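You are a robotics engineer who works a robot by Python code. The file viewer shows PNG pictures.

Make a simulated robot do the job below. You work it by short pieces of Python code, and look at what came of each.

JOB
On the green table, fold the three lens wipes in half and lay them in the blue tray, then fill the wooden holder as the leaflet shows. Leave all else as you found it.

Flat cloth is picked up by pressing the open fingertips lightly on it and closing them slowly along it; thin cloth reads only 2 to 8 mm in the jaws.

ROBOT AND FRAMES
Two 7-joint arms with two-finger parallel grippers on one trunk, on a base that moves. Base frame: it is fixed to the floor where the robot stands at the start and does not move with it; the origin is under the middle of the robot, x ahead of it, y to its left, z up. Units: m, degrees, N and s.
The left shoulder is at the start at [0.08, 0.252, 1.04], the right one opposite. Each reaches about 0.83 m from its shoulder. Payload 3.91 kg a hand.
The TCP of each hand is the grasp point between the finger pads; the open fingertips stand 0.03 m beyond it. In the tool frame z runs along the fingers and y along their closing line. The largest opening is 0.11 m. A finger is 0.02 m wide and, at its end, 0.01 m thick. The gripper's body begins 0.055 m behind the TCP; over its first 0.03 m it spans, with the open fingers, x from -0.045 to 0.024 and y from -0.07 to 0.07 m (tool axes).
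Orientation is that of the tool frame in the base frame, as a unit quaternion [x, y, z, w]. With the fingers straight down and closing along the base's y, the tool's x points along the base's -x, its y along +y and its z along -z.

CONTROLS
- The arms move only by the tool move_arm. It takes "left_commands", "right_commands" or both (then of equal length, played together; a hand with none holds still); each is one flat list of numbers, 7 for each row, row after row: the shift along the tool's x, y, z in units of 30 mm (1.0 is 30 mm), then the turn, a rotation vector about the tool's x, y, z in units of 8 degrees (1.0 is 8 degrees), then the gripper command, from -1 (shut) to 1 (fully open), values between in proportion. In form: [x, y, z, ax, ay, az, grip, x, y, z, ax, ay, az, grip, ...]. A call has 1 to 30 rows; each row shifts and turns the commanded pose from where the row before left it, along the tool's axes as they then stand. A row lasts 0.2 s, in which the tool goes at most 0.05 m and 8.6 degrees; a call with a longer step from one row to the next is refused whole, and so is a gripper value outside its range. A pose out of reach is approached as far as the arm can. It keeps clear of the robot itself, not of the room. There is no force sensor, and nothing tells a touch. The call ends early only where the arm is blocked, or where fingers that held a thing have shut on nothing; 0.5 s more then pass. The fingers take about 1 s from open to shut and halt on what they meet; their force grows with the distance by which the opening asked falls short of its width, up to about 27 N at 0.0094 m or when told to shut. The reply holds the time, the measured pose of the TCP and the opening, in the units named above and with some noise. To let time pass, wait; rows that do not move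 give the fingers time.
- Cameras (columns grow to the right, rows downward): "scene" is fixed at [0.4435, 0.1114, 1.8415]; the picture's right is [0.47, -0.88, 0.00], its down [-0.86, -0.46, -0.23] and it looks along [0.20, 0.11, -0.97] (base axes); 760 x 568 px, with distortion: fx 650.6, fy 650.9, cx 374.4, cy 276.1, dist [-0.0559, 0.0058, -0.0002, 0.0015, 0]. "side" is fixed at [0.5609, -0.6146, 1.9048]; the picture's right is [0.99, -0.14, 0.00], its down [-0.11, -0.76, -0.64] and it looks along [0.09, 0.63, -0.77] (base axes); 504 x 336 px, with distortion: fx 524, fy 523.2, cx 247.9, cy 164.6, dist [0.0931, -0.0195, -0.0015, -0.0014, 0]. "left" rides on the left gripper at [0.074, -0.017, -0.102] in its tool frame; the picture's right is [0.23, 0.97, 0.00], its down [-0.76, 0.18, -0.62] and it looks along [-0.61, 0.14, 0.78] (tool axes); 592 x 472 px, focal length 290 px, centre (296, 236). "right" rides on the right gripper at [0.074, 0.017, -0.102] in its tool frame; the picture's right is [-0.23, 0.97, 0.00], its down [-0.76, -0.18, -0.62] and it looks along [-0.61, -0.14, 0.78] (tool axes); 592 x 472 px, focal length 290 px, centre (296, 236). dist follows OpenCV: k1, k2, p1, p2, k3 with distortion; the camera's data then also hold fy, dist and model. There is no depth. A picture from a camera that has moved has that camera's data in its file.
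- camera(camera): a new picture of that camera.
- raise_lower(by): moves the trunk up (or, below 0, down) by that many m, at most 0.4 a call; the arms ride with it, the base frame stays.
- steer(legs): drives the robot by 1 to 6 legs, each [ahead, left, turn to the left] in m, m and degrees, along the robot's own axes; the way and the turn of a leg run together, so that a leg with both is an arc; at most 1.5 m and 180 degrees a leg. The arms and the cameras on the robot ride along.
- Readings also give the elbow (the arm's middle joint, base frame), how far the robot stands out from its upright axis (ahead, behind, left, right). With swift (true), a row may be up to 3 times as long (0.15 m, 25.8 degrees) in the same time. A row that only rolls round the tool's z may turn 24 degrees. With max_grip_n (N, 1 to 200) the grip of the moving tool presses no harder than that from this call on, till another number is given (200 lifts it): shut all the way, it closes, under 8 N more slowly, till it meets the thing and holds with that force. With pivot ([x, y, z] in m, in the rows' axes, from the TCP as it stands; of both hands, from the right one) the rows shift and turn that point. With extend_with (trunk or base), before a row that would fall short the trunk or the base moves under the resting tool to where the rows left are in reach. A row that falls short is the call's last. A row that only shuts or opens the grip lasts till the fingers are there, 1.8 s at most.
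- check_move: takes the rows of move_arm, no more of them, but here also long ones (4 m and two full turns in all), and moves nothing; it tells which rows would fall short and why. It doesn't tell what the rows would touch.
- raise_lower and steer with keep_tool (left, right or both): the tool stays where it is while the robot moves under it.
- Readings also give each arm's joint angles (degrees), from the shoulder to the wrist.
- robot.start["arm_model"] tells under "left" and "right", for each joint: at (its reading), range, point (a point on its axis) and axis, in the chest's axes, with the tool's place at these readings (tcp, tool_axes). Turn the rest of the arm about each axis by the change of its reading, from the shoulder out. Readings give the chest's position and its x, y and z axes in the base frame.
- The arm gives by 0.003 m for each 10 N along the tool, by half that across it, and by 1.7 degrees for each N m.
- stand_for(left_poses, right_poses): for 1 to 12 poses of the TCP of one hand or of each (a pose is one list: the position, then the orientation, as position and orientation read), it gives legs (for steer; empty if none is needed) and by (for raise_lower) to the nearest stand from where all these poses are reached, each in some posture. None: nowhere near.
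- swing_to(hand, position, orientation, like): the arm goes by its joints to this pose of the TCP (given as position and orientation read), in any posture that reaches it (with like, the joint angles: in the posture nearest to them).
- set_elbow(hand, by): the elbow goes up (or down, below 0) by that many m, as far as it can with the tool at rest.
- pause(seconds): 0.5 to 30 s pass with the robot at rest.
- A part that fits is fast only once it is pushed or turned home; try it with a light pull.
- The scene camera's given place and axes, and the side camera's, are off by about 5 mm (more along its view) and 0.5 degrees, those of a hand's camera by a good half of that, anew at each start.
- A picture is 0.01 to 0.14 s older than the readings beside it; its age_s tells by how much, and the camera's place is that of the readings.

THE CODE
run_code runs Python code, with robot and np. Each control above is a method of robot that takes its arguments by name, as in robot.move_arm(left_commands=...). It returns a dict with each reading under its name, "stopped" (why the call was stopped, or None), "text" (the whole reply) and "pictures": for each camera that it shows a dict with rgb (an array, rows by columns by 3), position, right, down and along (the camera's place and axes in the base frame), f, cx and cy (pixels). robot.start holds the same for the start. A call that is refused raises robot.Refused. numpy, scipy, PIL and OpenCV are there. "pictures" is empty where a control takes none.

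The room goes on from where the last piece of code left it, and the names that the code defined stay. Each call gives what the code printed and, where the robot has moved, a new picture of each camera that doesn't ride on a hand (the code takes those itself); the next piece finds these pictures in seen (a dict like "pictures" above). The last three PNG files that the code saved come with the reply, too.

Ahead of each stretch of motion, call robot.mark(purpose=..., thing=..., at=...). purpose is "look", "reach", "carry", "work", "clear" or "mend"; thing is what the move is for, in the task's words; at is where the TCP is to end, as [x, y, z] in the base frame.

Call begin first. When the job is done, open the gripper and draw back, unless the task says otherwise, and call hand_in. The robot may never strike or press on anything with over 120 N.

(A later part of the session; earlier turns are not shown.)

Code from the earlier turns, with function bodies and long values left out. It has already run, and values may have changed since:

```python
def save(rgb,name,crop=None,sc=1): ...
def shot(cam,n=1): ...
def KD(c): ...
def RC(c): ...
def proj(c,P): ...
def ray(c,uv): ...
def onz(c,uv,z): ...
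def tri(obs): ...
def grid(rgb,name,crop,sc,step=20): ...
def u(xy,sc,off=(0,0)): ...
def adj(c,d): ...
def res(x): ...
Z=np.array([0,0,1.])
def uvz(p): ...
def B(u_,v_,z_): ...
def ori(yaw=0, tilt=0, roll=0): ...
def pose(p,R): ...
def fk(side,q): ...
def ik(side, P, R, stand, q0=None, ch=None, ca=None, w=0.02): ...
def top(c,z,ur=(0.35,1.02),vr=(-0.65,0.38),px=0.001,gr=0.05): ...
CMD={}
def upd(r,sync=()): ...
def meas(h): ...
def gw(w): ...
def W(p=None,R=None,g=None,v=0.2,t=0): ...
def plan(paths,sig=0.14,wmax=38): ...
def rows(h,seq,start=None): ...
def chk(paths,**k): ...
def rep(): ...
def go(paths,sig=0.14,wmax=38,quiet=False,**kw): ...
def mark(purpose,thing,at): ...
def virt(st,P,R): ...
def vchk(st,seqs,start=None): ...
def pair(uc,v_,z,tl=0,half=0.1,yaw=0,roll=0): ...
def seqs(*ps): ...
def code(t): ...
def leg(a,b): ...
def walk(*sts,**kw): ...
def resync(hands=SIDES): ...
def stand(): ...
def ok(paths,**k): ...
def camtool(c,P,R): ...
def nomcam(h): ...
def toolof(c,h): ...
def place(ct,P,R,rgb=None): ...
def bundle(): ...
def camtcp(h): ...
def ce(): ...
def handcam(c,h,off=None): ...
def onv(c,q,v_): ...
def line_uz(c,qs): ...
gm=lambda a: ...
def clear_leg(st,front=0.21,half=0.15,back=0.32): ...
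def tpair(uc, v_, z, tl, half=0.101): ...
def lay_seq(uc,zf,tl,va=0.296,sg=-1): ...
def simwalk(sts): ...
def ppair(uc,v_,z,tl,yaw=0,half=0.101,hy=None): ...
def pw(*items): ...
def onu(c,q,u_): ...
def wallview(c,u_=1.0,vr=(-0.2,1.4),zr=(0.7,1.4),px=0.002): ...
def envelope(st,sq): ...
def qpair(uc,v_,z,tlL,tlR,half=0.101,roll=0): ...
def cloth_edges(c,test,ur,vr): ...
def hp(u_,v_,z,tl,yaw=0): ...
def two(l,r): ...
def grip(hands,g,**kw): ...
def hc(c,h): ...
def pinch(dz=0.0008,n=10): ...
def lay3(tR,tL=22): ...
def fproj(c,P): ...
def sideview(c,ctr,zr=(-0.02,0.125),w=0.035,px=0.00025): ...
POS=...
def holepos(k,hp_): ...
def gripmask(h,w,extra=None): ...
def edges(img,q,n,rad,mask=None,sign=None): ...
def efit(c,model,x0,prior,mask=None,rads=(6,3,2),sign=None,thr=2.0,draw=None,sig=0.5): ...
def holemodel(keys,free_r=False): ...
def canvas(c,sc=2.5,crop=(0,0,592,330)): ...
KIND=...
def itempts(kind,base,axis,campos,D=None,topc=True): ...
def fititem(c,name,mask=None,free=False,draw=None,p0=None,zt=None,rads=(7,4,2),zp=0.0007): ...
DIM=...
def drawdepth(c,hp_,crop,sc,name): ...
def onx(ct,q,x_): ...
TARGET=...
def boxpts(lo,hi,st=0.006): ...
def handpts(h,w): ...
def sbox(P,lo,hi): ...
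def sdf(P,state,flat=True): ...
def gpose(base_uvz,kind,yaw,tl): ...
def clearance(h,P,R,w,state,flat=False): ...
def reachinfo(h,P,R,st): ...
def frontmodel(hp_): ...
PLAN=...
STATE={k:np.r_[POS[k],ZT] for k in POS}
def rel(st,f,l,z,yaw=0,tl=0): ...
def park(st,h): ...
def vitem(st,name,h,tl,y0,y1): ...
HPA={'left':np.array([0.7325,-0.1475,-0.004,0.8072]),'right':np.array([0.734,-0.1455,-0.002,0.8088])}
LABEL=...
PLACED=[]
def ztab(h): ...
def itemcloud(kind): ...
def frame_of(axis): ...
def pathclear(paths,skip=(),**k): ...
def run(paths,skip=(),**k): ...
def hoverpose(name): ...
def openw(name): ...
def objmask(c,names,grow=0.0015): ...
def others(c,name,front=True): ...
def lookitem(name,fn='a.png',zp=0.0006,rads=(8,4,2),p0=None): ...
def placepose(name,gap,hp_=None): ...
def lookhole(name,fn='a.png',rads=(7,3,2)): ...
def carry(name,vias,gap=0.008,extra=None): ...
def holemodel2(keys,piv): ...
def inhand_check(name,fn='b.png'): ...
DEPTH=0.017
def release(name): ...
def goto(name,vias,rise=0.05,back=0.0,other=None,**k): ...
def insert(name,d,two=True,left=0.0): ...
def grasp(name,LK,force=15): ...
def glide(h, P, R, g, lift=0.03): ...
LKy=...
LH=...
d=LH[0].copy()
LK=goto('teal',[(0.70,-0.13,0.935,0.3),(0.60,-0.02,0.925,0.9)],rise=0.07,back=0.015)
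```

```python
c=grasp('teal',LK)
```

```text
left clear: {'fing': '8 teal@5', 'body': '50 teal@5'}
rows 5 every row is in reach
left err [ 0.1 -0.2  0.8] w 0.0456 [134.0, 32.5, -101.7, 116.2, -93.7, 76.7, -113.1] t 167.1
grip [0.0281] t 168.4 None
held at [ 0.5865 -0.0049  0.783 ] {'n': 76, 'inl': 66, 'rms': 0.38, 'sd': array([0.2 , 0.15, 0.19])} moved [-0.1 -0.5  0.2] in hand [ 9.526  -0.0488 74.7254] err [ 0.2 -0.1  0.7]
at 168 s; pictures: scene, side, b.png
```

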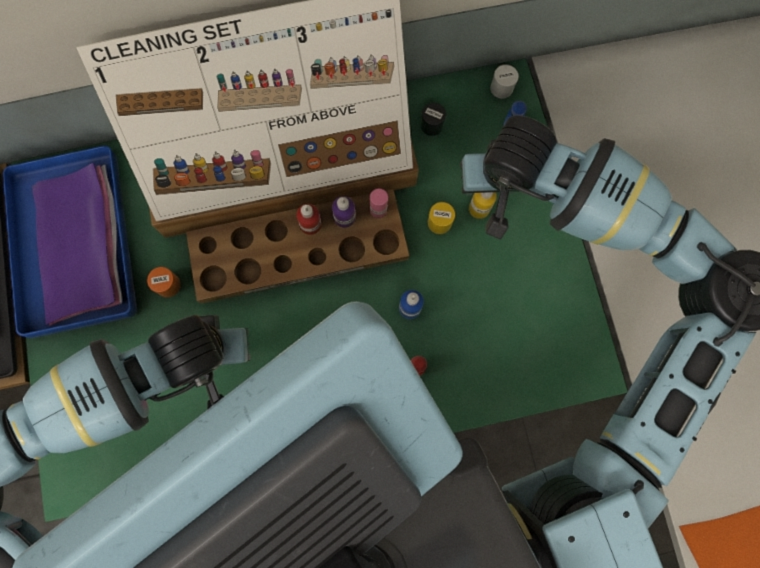

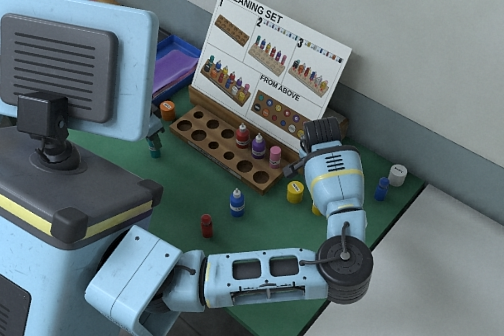

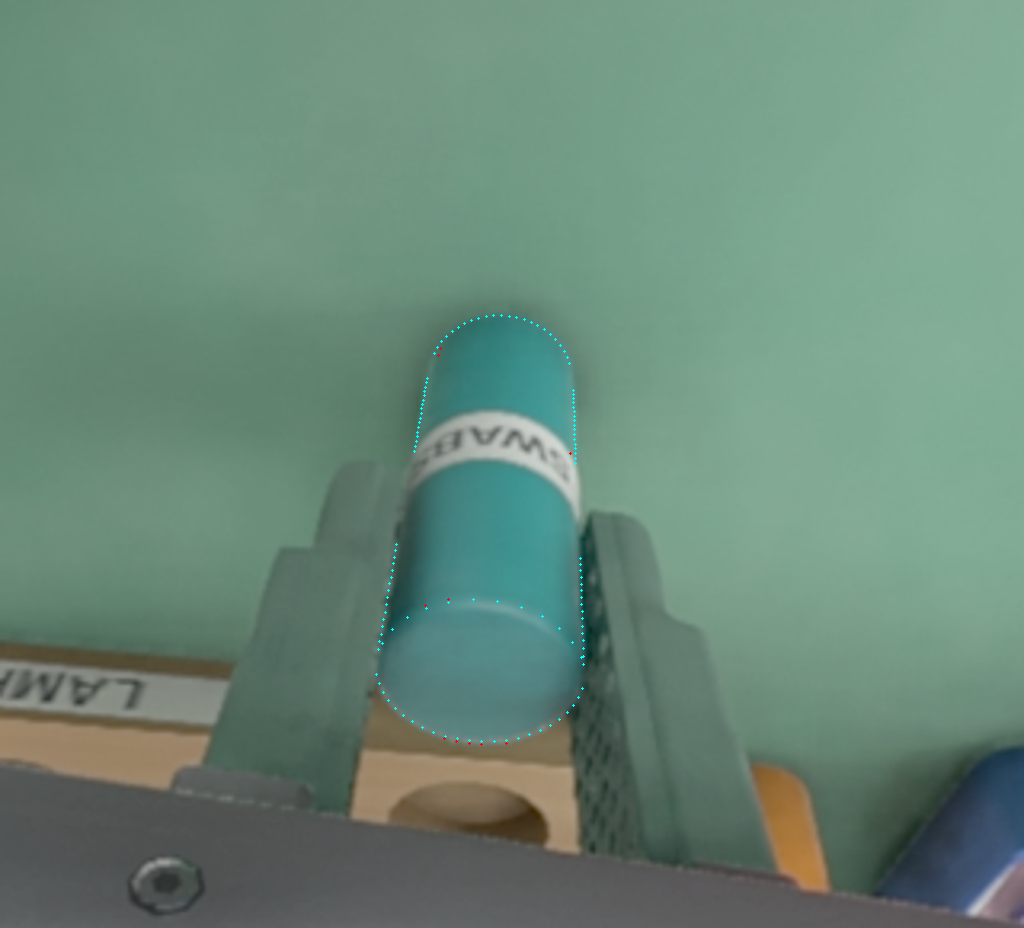

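```python
LH=carry('teal',[(0.588,-0.005,0.812,0,0.10),(0.635,-0.004,0.838,0.4,0.18),(0.756,-0.002,0.835,1,0.18)])
```

```text
left clear: {'fing': '20 stand@10', 'body': '48 leaflet@10', 'item': '17 leaflet@9'}
rows 10 every row is in reach
left err [-0.2  0.6  0.5] w 0.0281 [132.0, 15.2, -98.1, 68.5, -85.7, 79.3, -146.0] t 170.7
holder [ 0.7329 -0.1475 -0.0066  0.807 ] {'n': 198, 'inl': 198, 'rms': 0.24, 'sd': array([0.15, 0.11, 1.31, 0.24])}
item shift mm [-0.47  0.04  0.01] tilt deg [0.21 0.12] {'n': 79, 'inl': 78, 'rms': 0.26, 'sd': array([0.29, 0.16, 0.28, 4.19, 3.07])}
hole - bottom mm [ 0.84 -0.19 -8.87]
at 171 s; pictures: scene, side, a.png
```

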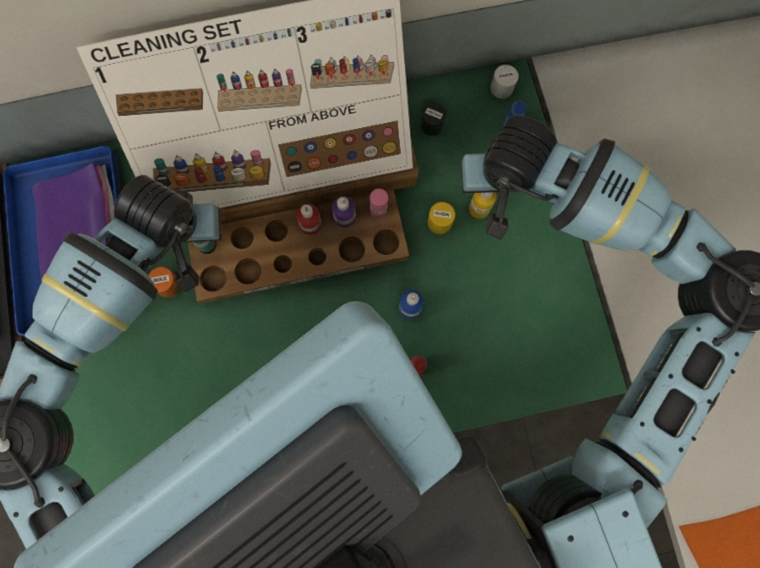

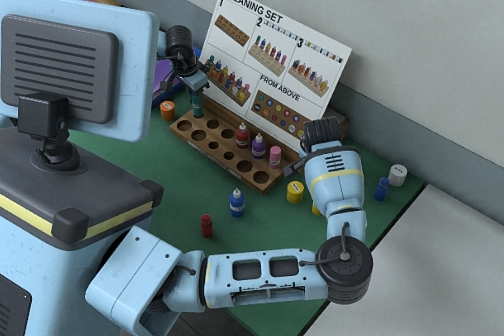

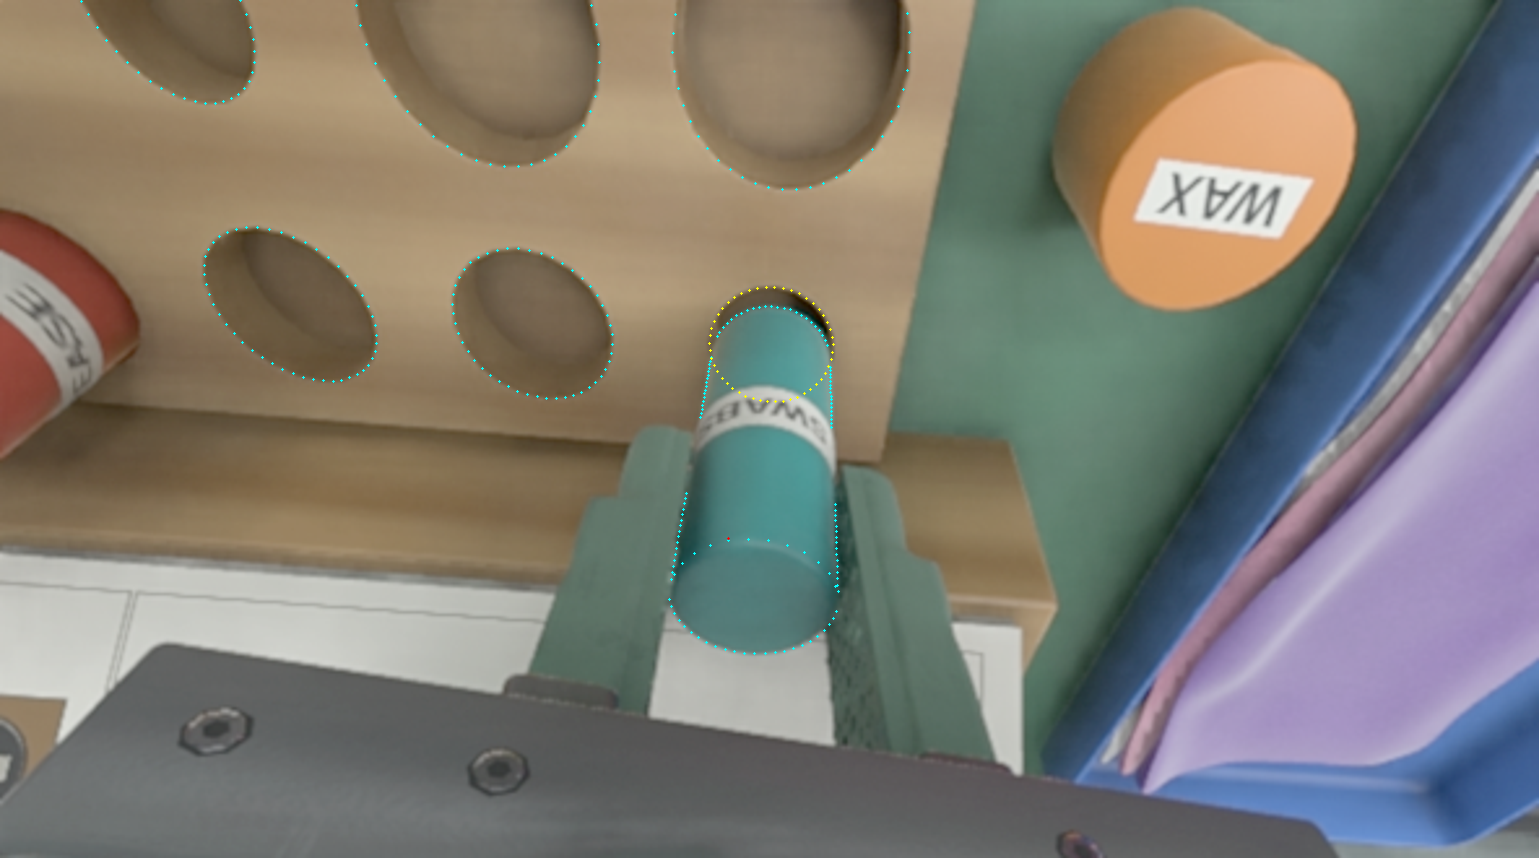

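```python
insert('teal',LH[0],left=0.001)
```

```text
lag mm [ 0.3 -0.1 -0. ]
lag mm [ 0.1 -0.5  1.4]
bottom at [ 0.7637 -0.0026  0.7921] t 173.2
at 173 s; pictures: scene, side, b.png
```

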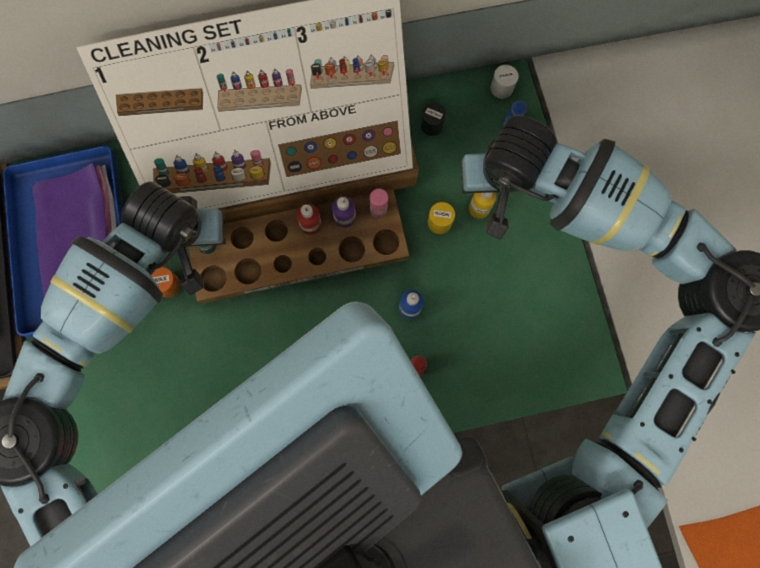

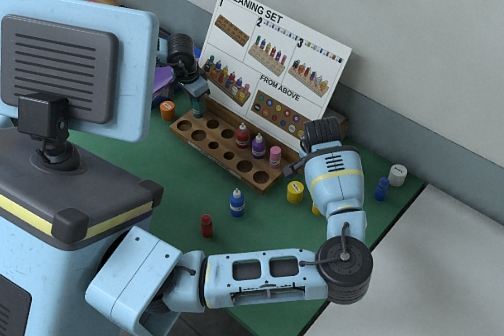

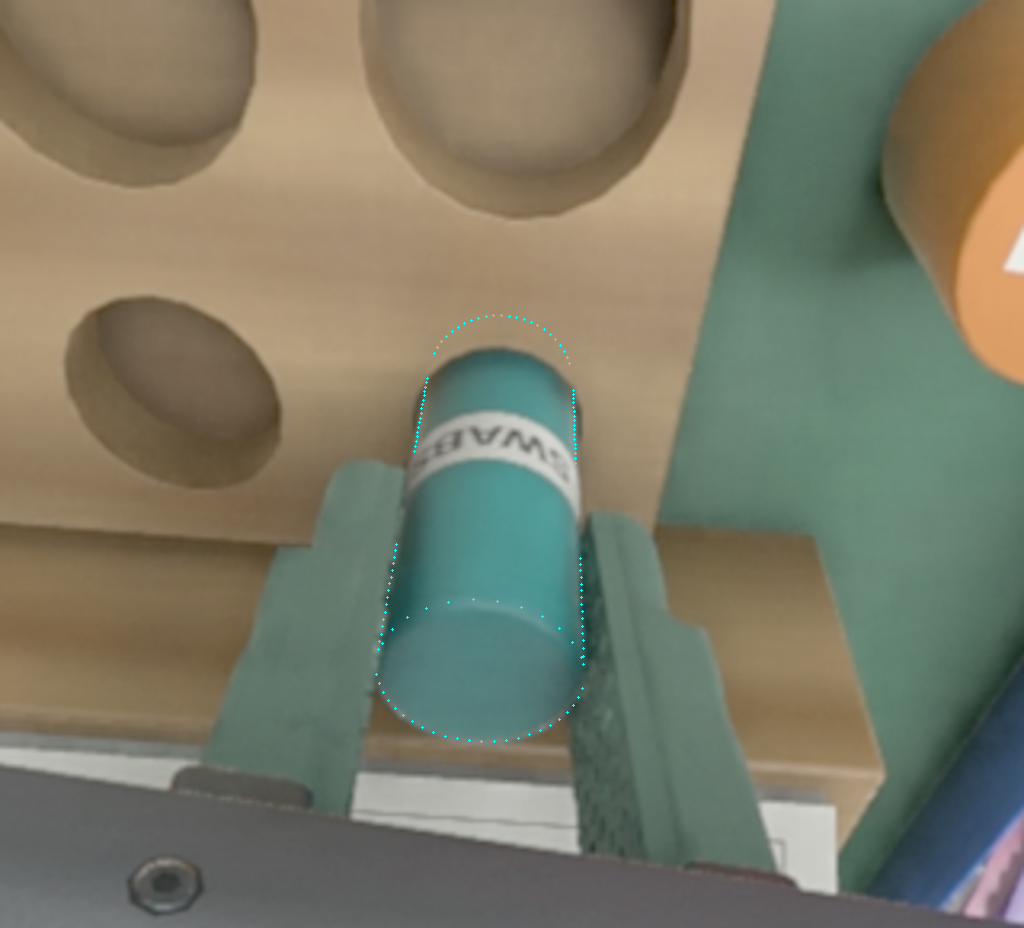

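```python
release('teal')
Pp,Rp=park(stand(),'left'); P0,R0_=CMD['left']
xb_=R0_.apply([1,0,0])*[1,1,0]; xb_/=np.linalg.norm(xb_)
mark('clear',LABEL['teal'],Pp)
run({'left':[W(P0+Z*0.068+xb_*0.015,v=0.12),W(Pp,Rp,v=0.22)]})
LKy=lookitem('ybot')
c=grasp('ybot',LKy)
```

```text
grip [0.035] t 173.8 None
left clear: {'fing': '3 teal@1', 'body': '36 leaflet@1'}
rows 12 every row is in reach
left err [-0.8 -0.   0.4] w 0.035 [148.9, 63.2, -94.2, 127.8, -76.9, 94.0, -115.1] t 176.6
ybot at [ 0.7367 -0.4612  0.7837] {'n': 94, 'inl': 91, 'rms': 0.19, 'sd': array([0.25, 0.12, 0.44])} in tool y -0.2
right clear: {'fing': '8 ybot@4', 'body': '29 ybot@6'}
rows 6 every row is in reach
right err [-0.4 -0.7  0.3] w 0.054 [128.7, 62.6, -96.8, 101.7, -96.7, 82.3, -120.8] t 178.1
grip [0.035] t 179.5 None
held at [ 0.7367 -0.4611  0.7834] {'n': 70, 'inl': 58, 'rms': 0.23, 'sd': array([0.18, 0.12, 0.19])} moved [-0.1  0.1 -0.3] in hand [ 9.9219 -0.0447 72.3483] err [-0.4 -0.7  0.3]
at 180 s; pictures: scene, side, a.png, b.png
```

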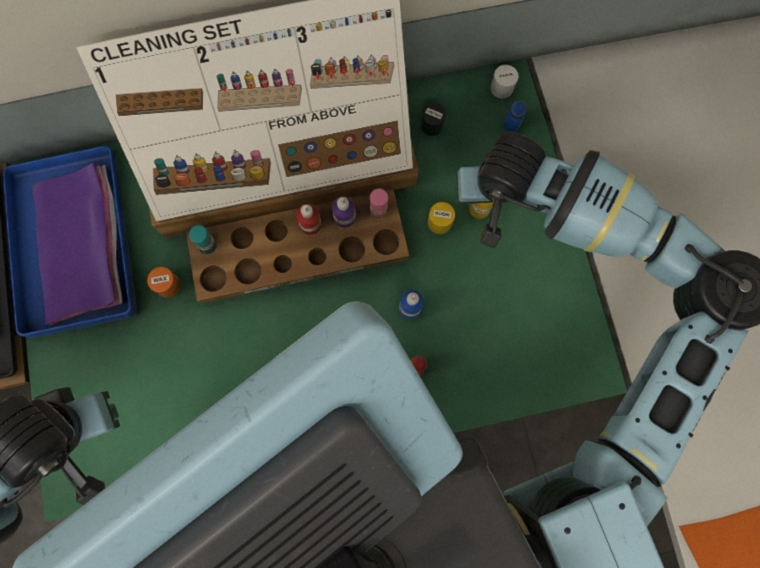

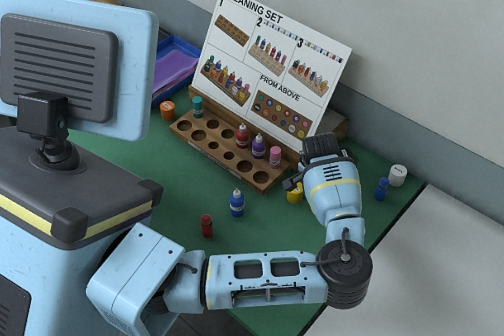

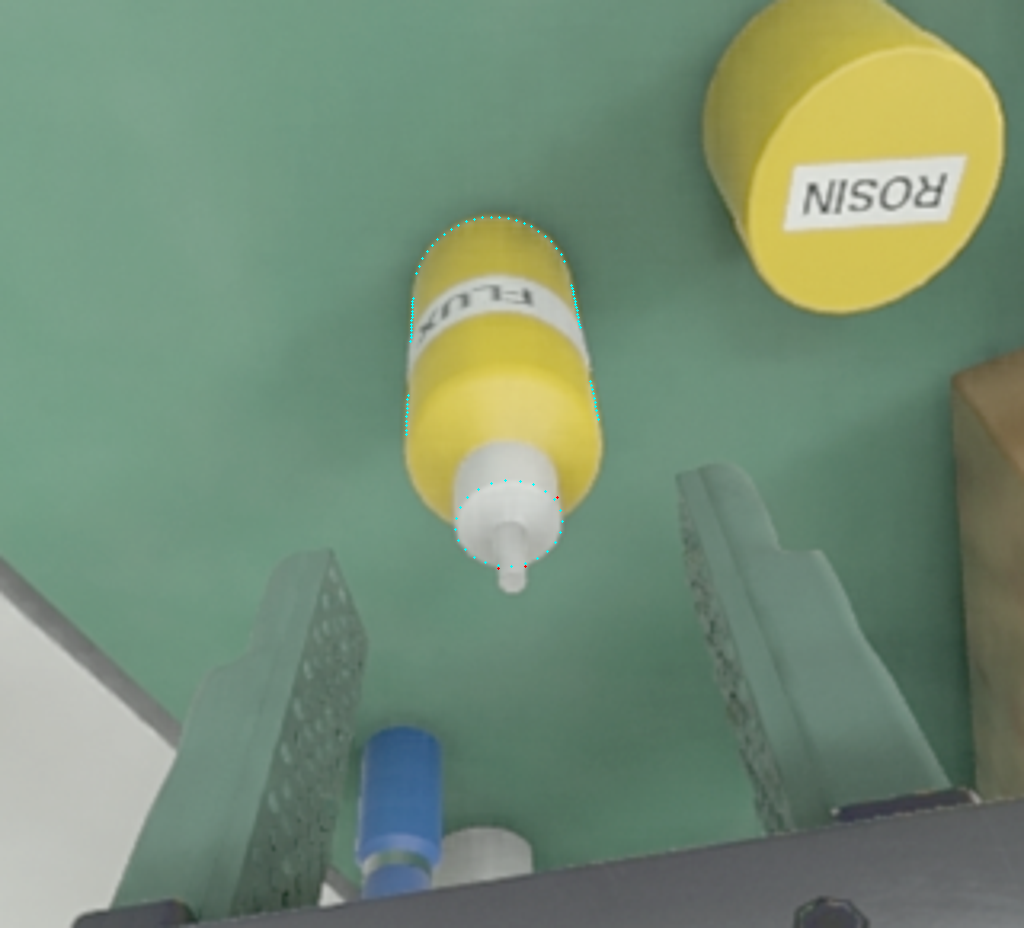

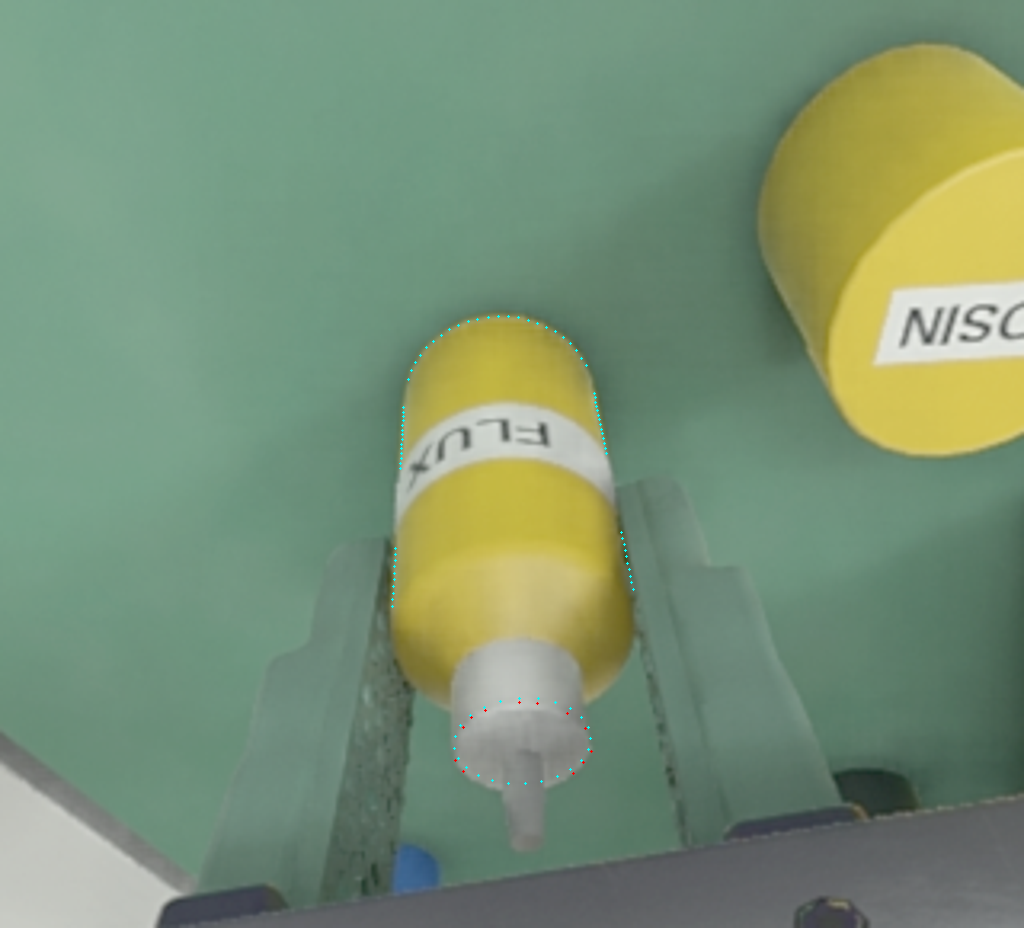

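```python
LH=carry('ybot',[(0.735,-0.461,0.825,0,0.10),(0.70,-0.42,0.85,0.15,0.2),(0.685,-0.30,0.848,0.5,0.24),(0.69,-0.135,0.842,1,0.24),(0.755,-0.117,0.835,1,0.14)])
```

```text
right clear: {'fing': '15 rbot@16', 'body': '54 rbot@16', 'item': '12 leaflet@16'}
rows 16 every row is in reach
right err [-1.  -0.4 -0.6] w 0.035 [129.5, 9.9, -94.7, 68.8, -92.3, 85.1, -111.6] t 183.0
holder [ 0.7339 -0.144  -0.0029  0.8075] {'n': 255, 'inl': 251, 'rms': 0.23, 'sd': array([0.06, 0.06, 0.65, 0.13])}
item shift mm [-0.42  0.04  0.3 ] tilt deg [ 0.49 -0.22] {'n': 68, 'inl': 65, 'rms': 0.23, 'sd': array([0.28, 0.13, 0.32, 4.41, 2.67])}
hole - bottom mm [ 0.98  0.31 -7.9 ]
at 183 s; pictures: scene, side, a.png
```

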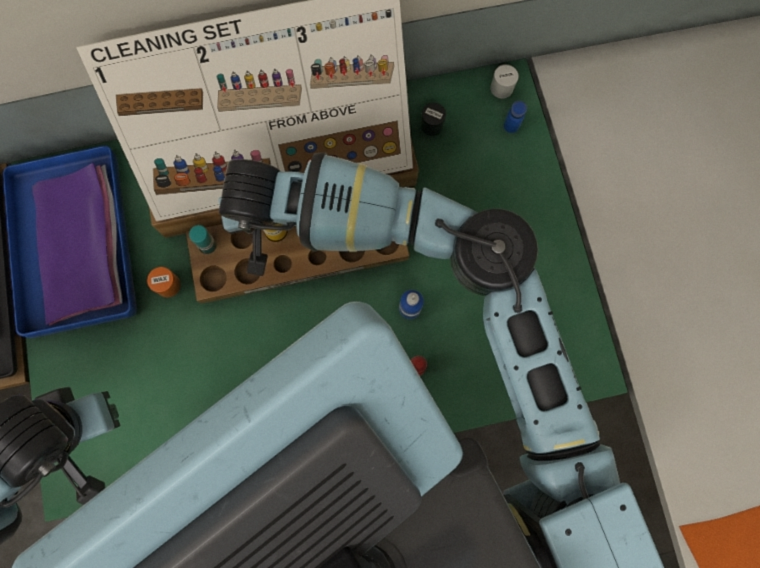

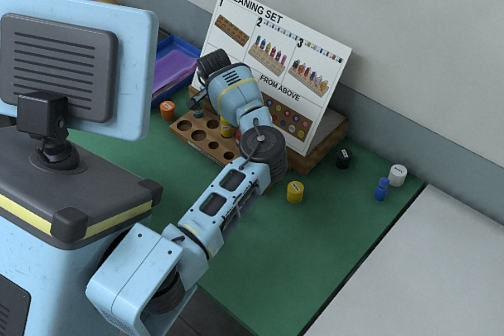

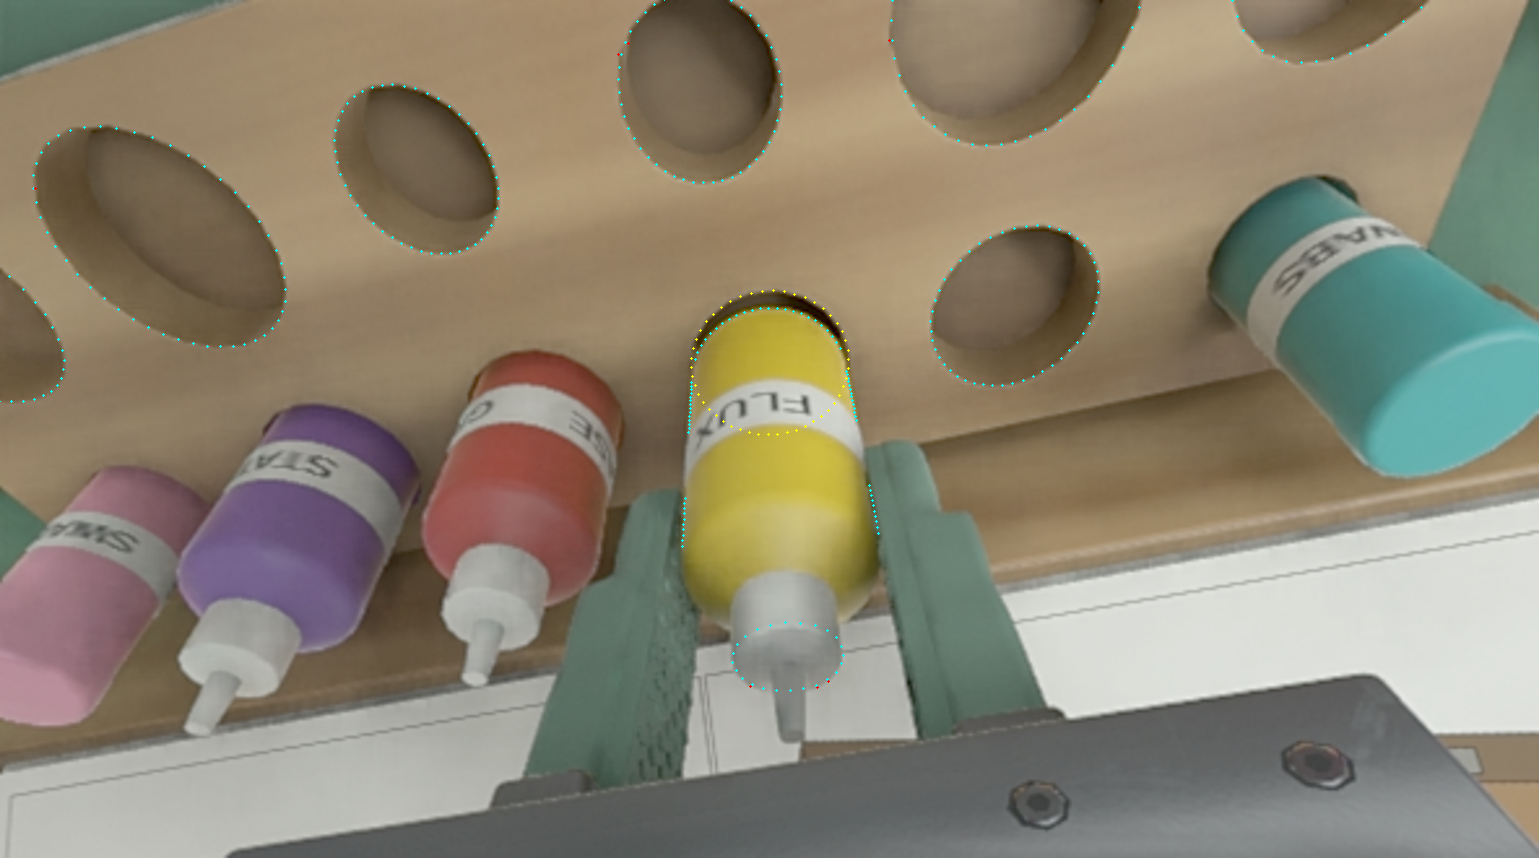

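```python
def seatclear(name):
    h=PLAN[name][0]; P,R=placepose(name,-DEPTH); st_={n:b for n,b in STATE.items() if n!=name}; w=2*DIM[KIND[name]]['r']
    o=[clearance(h,P,R,round(x,3),st_,True) for x in (w,w+0.0075)]; print('seated clearance',o); return min(o[1][0][0],o[1][1][0])
if seatclear('ybot')>0.002: insert('ybot',LH[0],left=0.001)
```

```text
seated clearance [((np.float64(0.01140143132235062), 'rbot'), (np.float64(0.029646344888576648), 'rbot')), ((np.float64(0.0078036669714757045), 'rbot'), (np.float64(0.029646344888576648), 'rbot'))]
lag mm [ 0.4 -0.3  0.6]
lag mm [ 0.5 -0.4  0.3]
bottom at [ 0.7639 -0.1154  0.7916] t 185.5
at 186 s; pictures: scene, side, b.png
```

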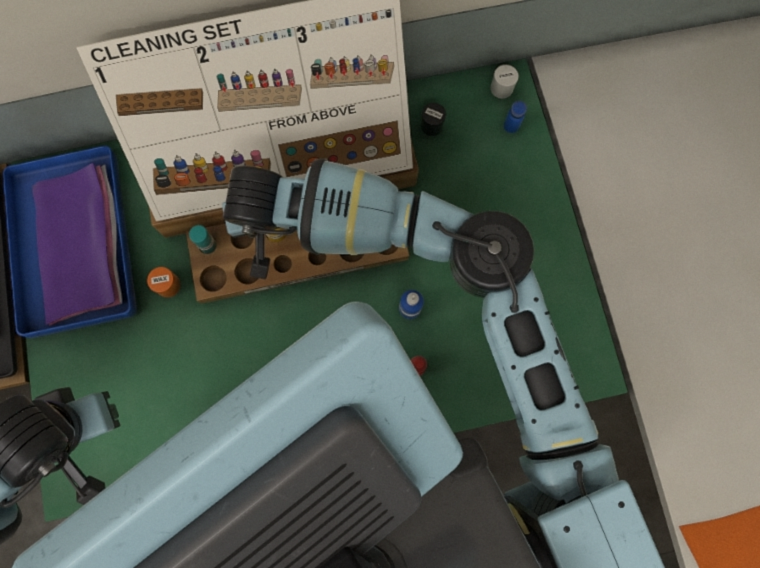

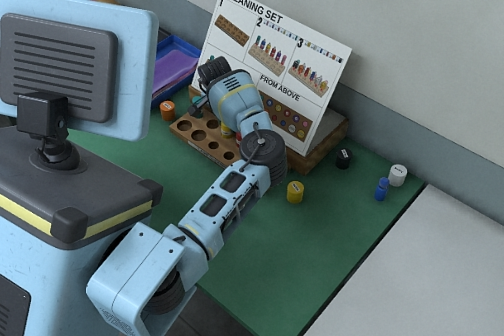

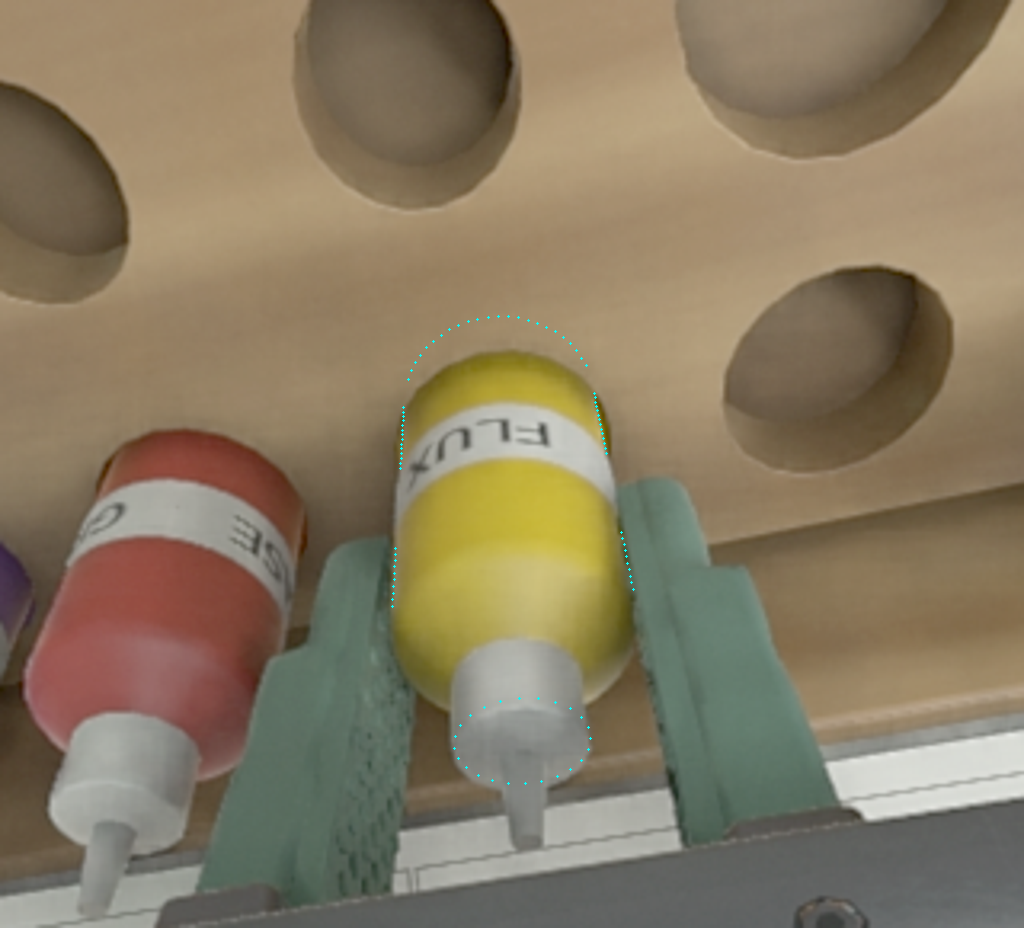

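```python
release('ybot')
LK=goto('bbot',[(0.68,-0.18,0.945,0.35),(0.60,-0.295,0.94,0.95)],rise=0.07,back=0.015)
```

```text
grip [0.0429] t 186.1 None
right clear: {'fing': '2 ybot@1', 'body': '32 ybot@1'}
rows 13 every row is in reach
right err [-0.7 -0.9  0.6] w 0.0547 [131.7, 56.8, -88.5, 131.1, -88.9, 84.0, -140.4] t 189.2
bbot at [ 0.5932 -0.3045  0.7835] {'n': 89, 'inl': 74, 'rms': 0.32, 'sd': array([0.28, 0.24, 0.48])} in tool y 0.6
at 189 s; pictures: scene, side, a.png
```

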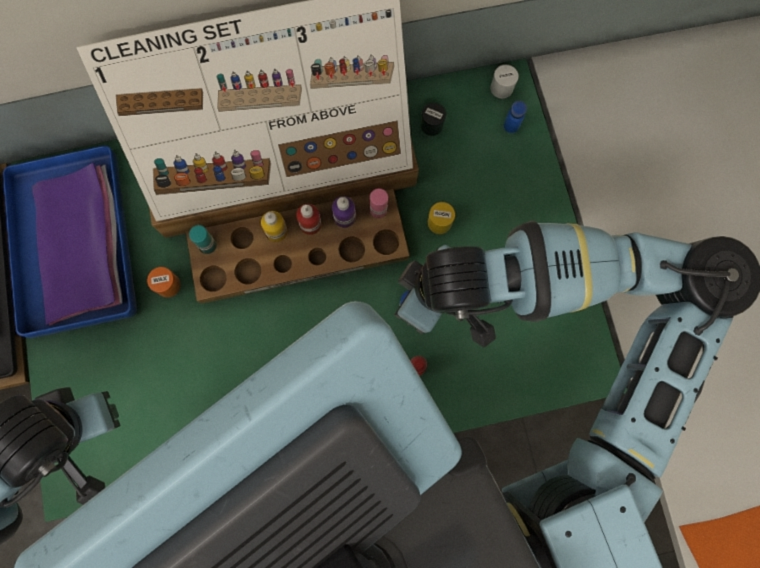

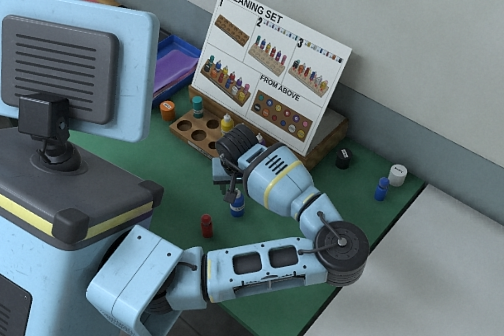

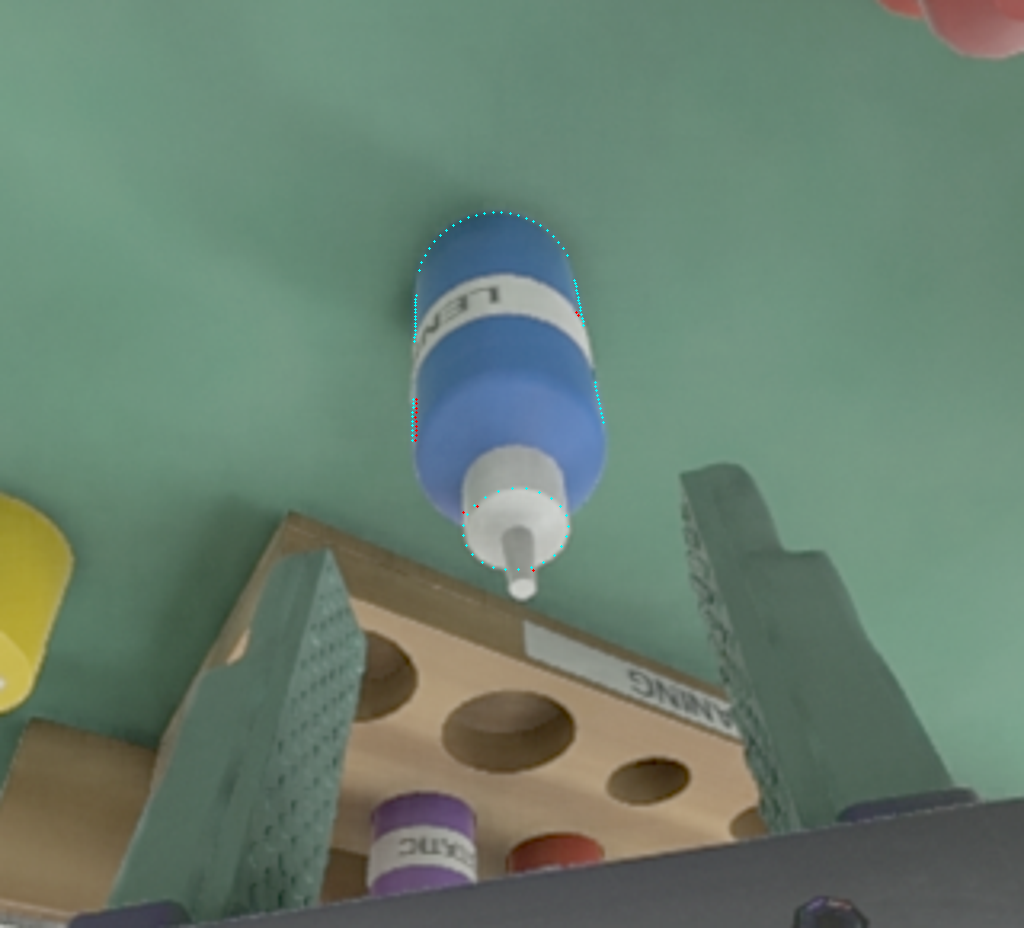

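```python
c=grasp('bbot',LK)
LH=carry('bbot',[(0.594,-0.303,0.815,0,0.10),(0.625,-0.23,0.84,0.35,0.22),(0.69,-0.075,0.842,1,0.24),(0.755,-0.058,0.835,1,0.14)])
seatclear('bbot')
```

```text
right clear: {'fing': '8 bbot@5', 'body': '28 bbot@6'}
rows 6 every row is in reach
right err [-0.9 -0.9  0.6] w 0.0547 [125.6, 56.1, -93.0, 131.1, -97.5, 79.0, -140.1] t 190.9
grip [0.035] t 192.1 None
held at [ 0.5931 -0.3048  0.7834] {'n': 69, 'inl': 55, 'rms': 0.24, 'sd': array([0.17, 0.15, 0.19])} moved [-0.1 -0.3 -0.1] in hand [11.4731 -0.1329 71.3958] err [-1.  -0.8  0.4]
right clear: {'fing': '11 teal@12', 'body': '49 leaflet@13', 'item': '12 leaflet@13'}
rows 13 every row is in reach
right err [-1.3 -0.4  0.4] w 0.035 [127.2, 1.0, -91.8, 59.5, -95.9, 84.2, -121.8] t 195.0
holder [ 0.7336 -0.144  -0.0027  0.8073] {'n': 168, 'inl': 166, 'rms': 0.25, 'sd': array([0.09, 0.08, 1.08, 0.16])}
item shift mm [-0.33  0.    0.12] tilt deg [ 0.42 -0.02] {'n': 67, 'inl': 63, 'rms': 0.25, 'sd': array([0.31, 0.14, 0.31, 5.47, 2.91])}
hole - bottom mm [ 1.08  0.27 -8.52]
seated clearance [((np.float64(0.00646996510564031), 'teal'), (np.float64(0.02710555134851754), 'ybot')), ((np.float64(0.002382280227667604), 'teal'), (np.float64(0.02710555134851754), 'ybot'))]
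at 195 s; pictures: scene, side, b.png, a.png
```

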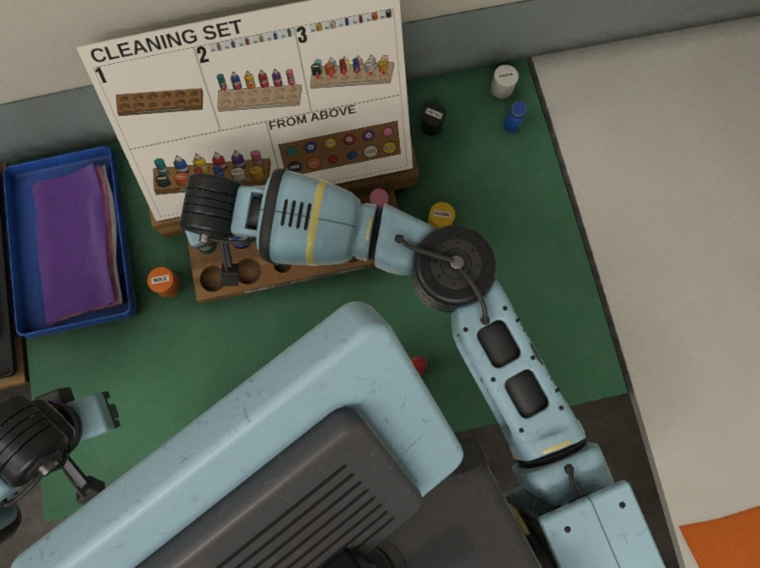

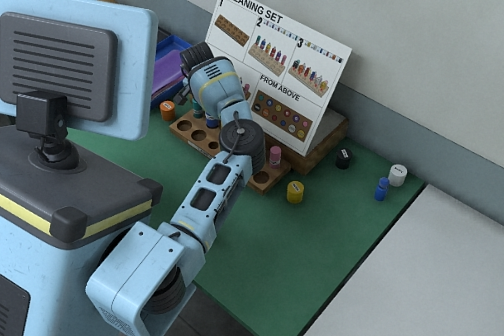

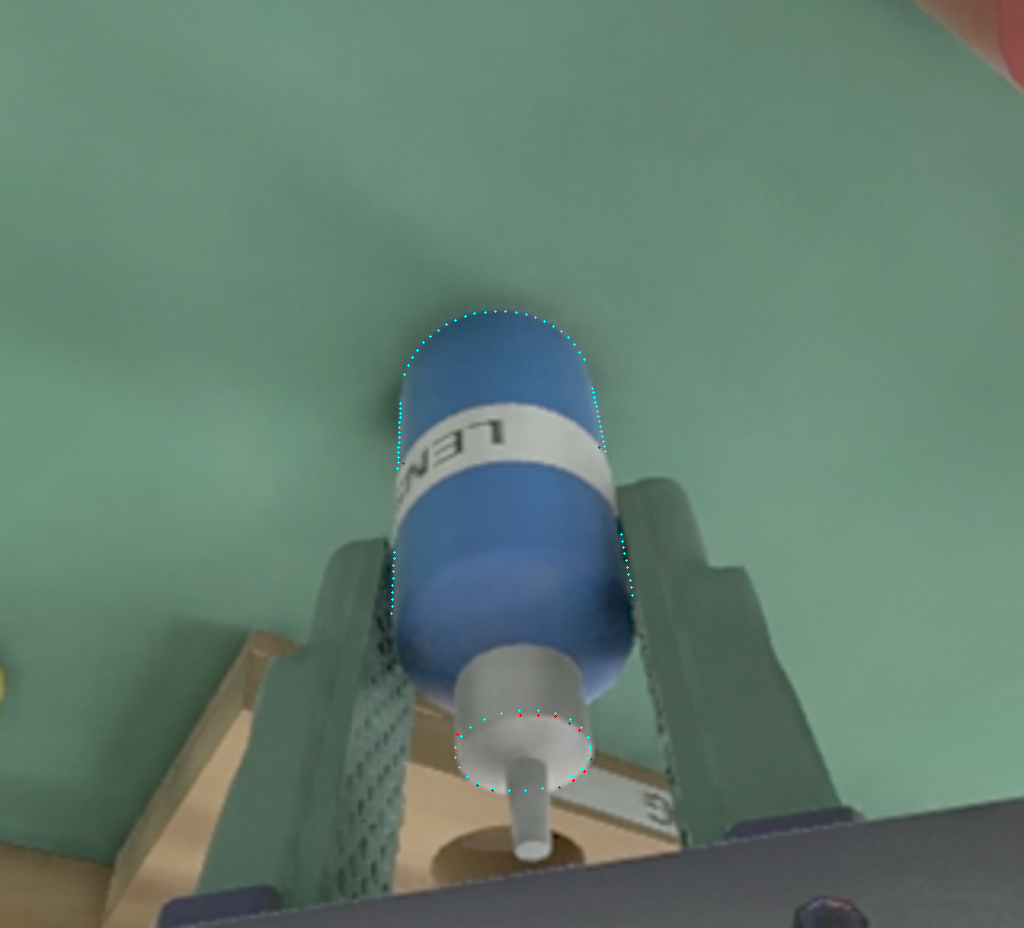

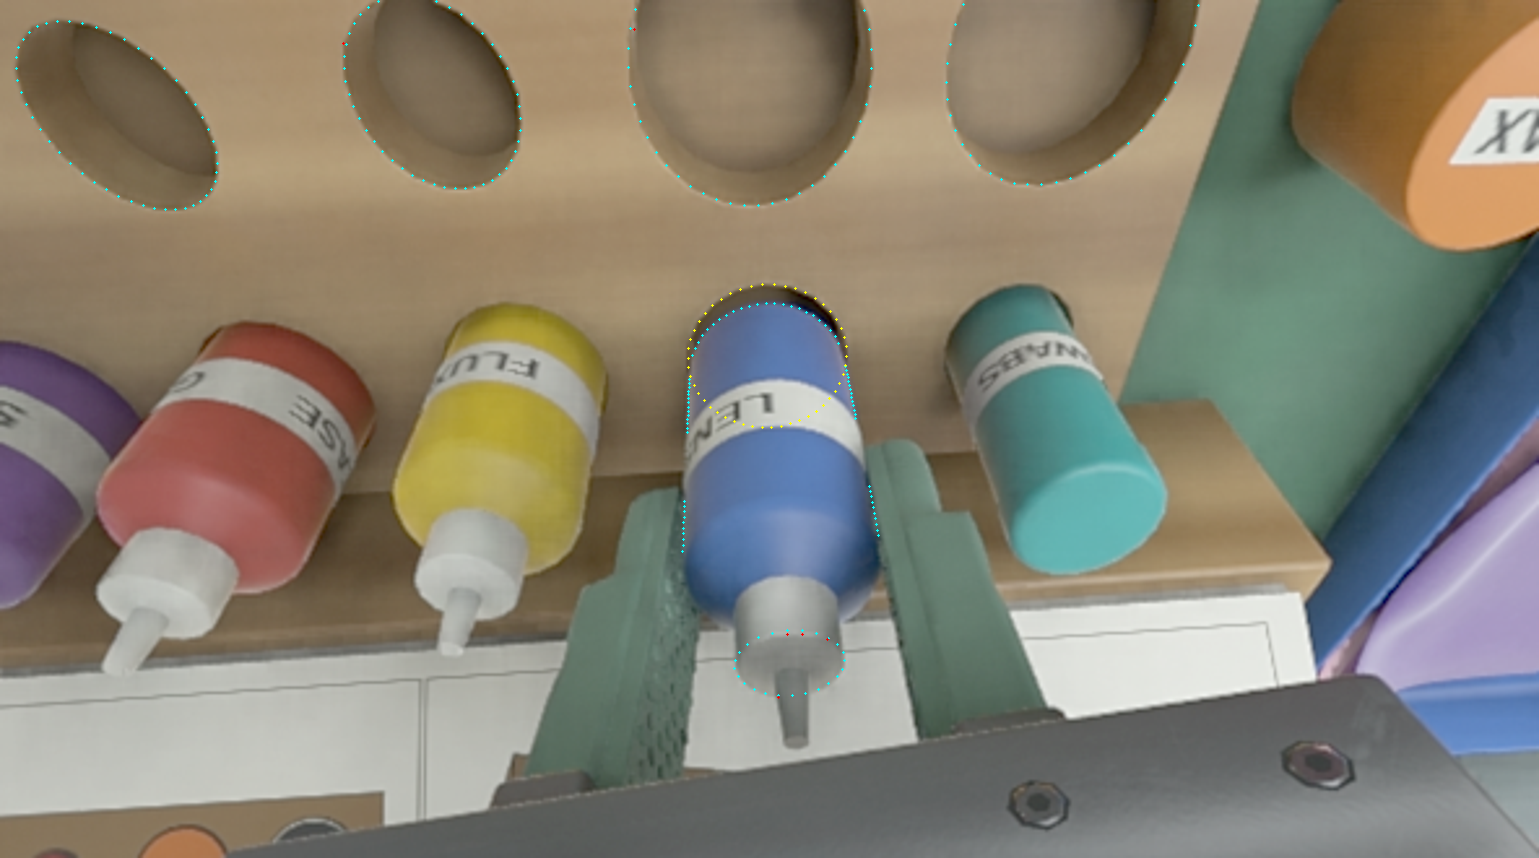

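```python
def reframe(h):
    for n in PLACED: STATE[n]=holepos(TARGET[n],HPA[h])-Z*0.0155
reframe('right'); print(HPA)
if seatclear('bbot')>0.002: insert('bbot',LH[0],left=0.001)
```

```text
{'left': array([ 0.7328, -0.1474, -0.005 ,  0.8071]), 'right': array([ 0.7346, -0.144 , -0.003 ,  0.8076])}
seated clearance [((np.float64(0.00644615577421602), 'ybot'), (np.float64(0.025619652988513743), 'ybot')), ((np.float64(0.0023741345607666345), 'ybot'), (np.float64(0.025619652988513743), 'ybot'))]
lag mm [ 0.1 -0.3  0.2]
lag mm [ 0.3 -0.4  1.1]
bottom at [ 0.7636 -0.0576  0.7923] t 197.5
at 198 s; pictures: scene, side, b.png
```

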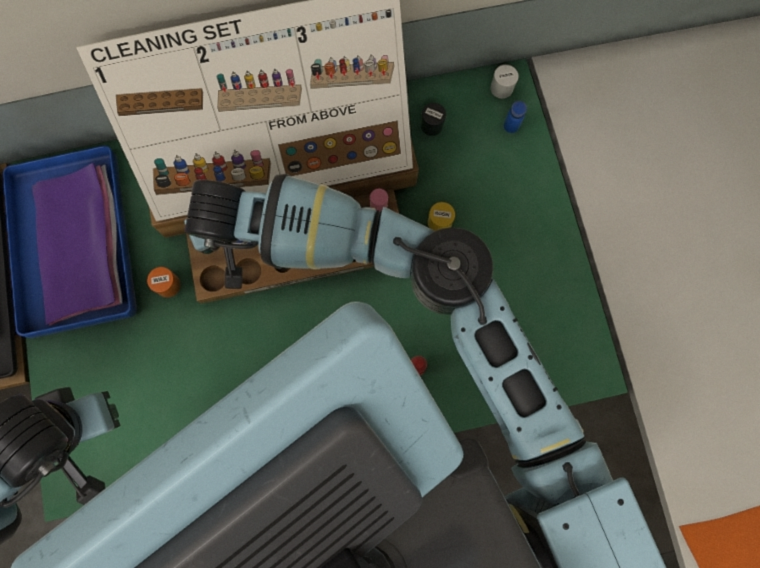

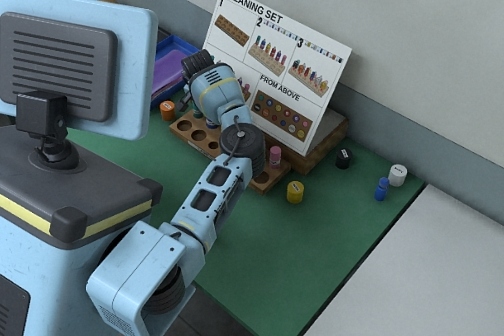

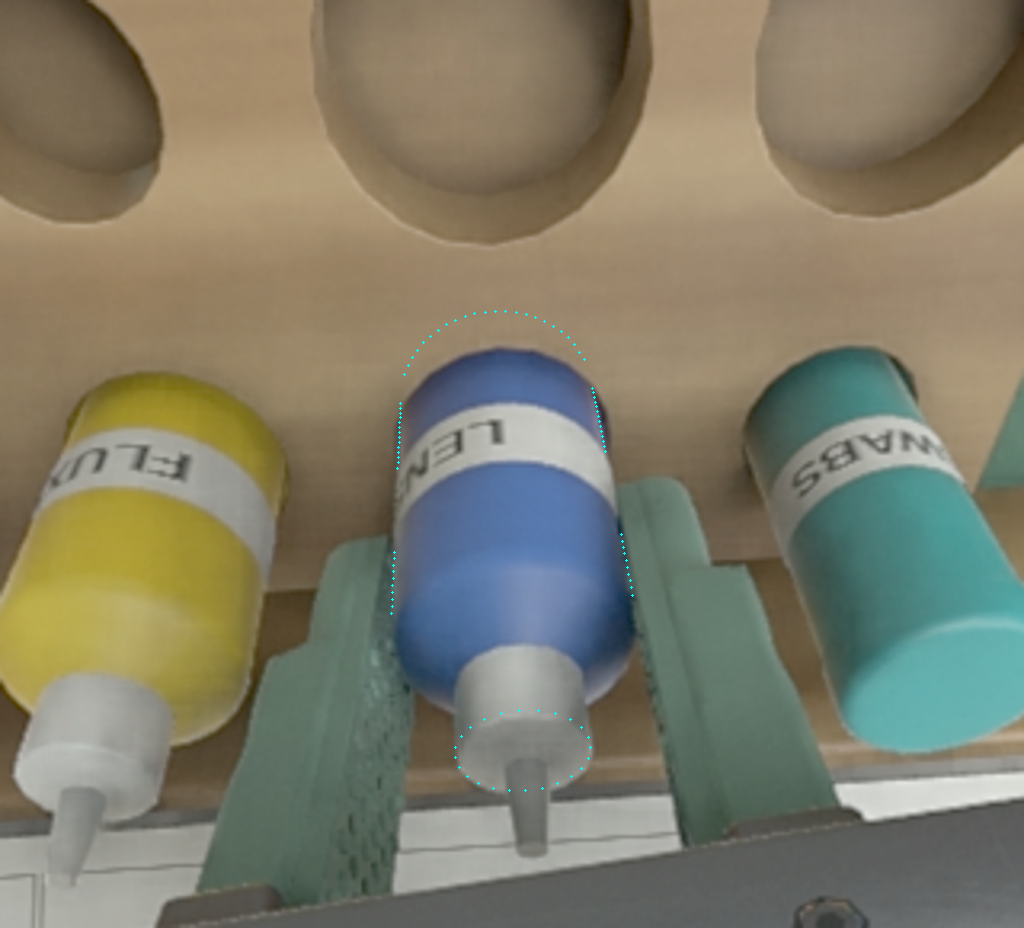

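```python
release('bbot')
LK=goto('bvial',[(0.69,-0.16,0.95,0.2),(0.72,-0.42,0.94,0.6),(0.83,-0.54,0.925,1)],rise=0.07,back=0.015)
```

```text
grip [0.0429] t 198.1 None
right clear: {'fing': '2 bbot@1', 'body': '28 ybot@1'}
rows 20 every row is in reach
right err [-0.3 -0.9  0.1] w 0.046 [125.7, 56.1, -88.7, 68.6, -99.9, 74.0, -152.2] t 202.5
bvial at [ 0.8747 -0.5563  0.7837] {'n': 80, 'inl': 80, 'rms': 0.28, 'sd': array([0.35, 0.12, 0.56])} in tool y 0.4
at 203 s; pictures: scene, side, a.png
```

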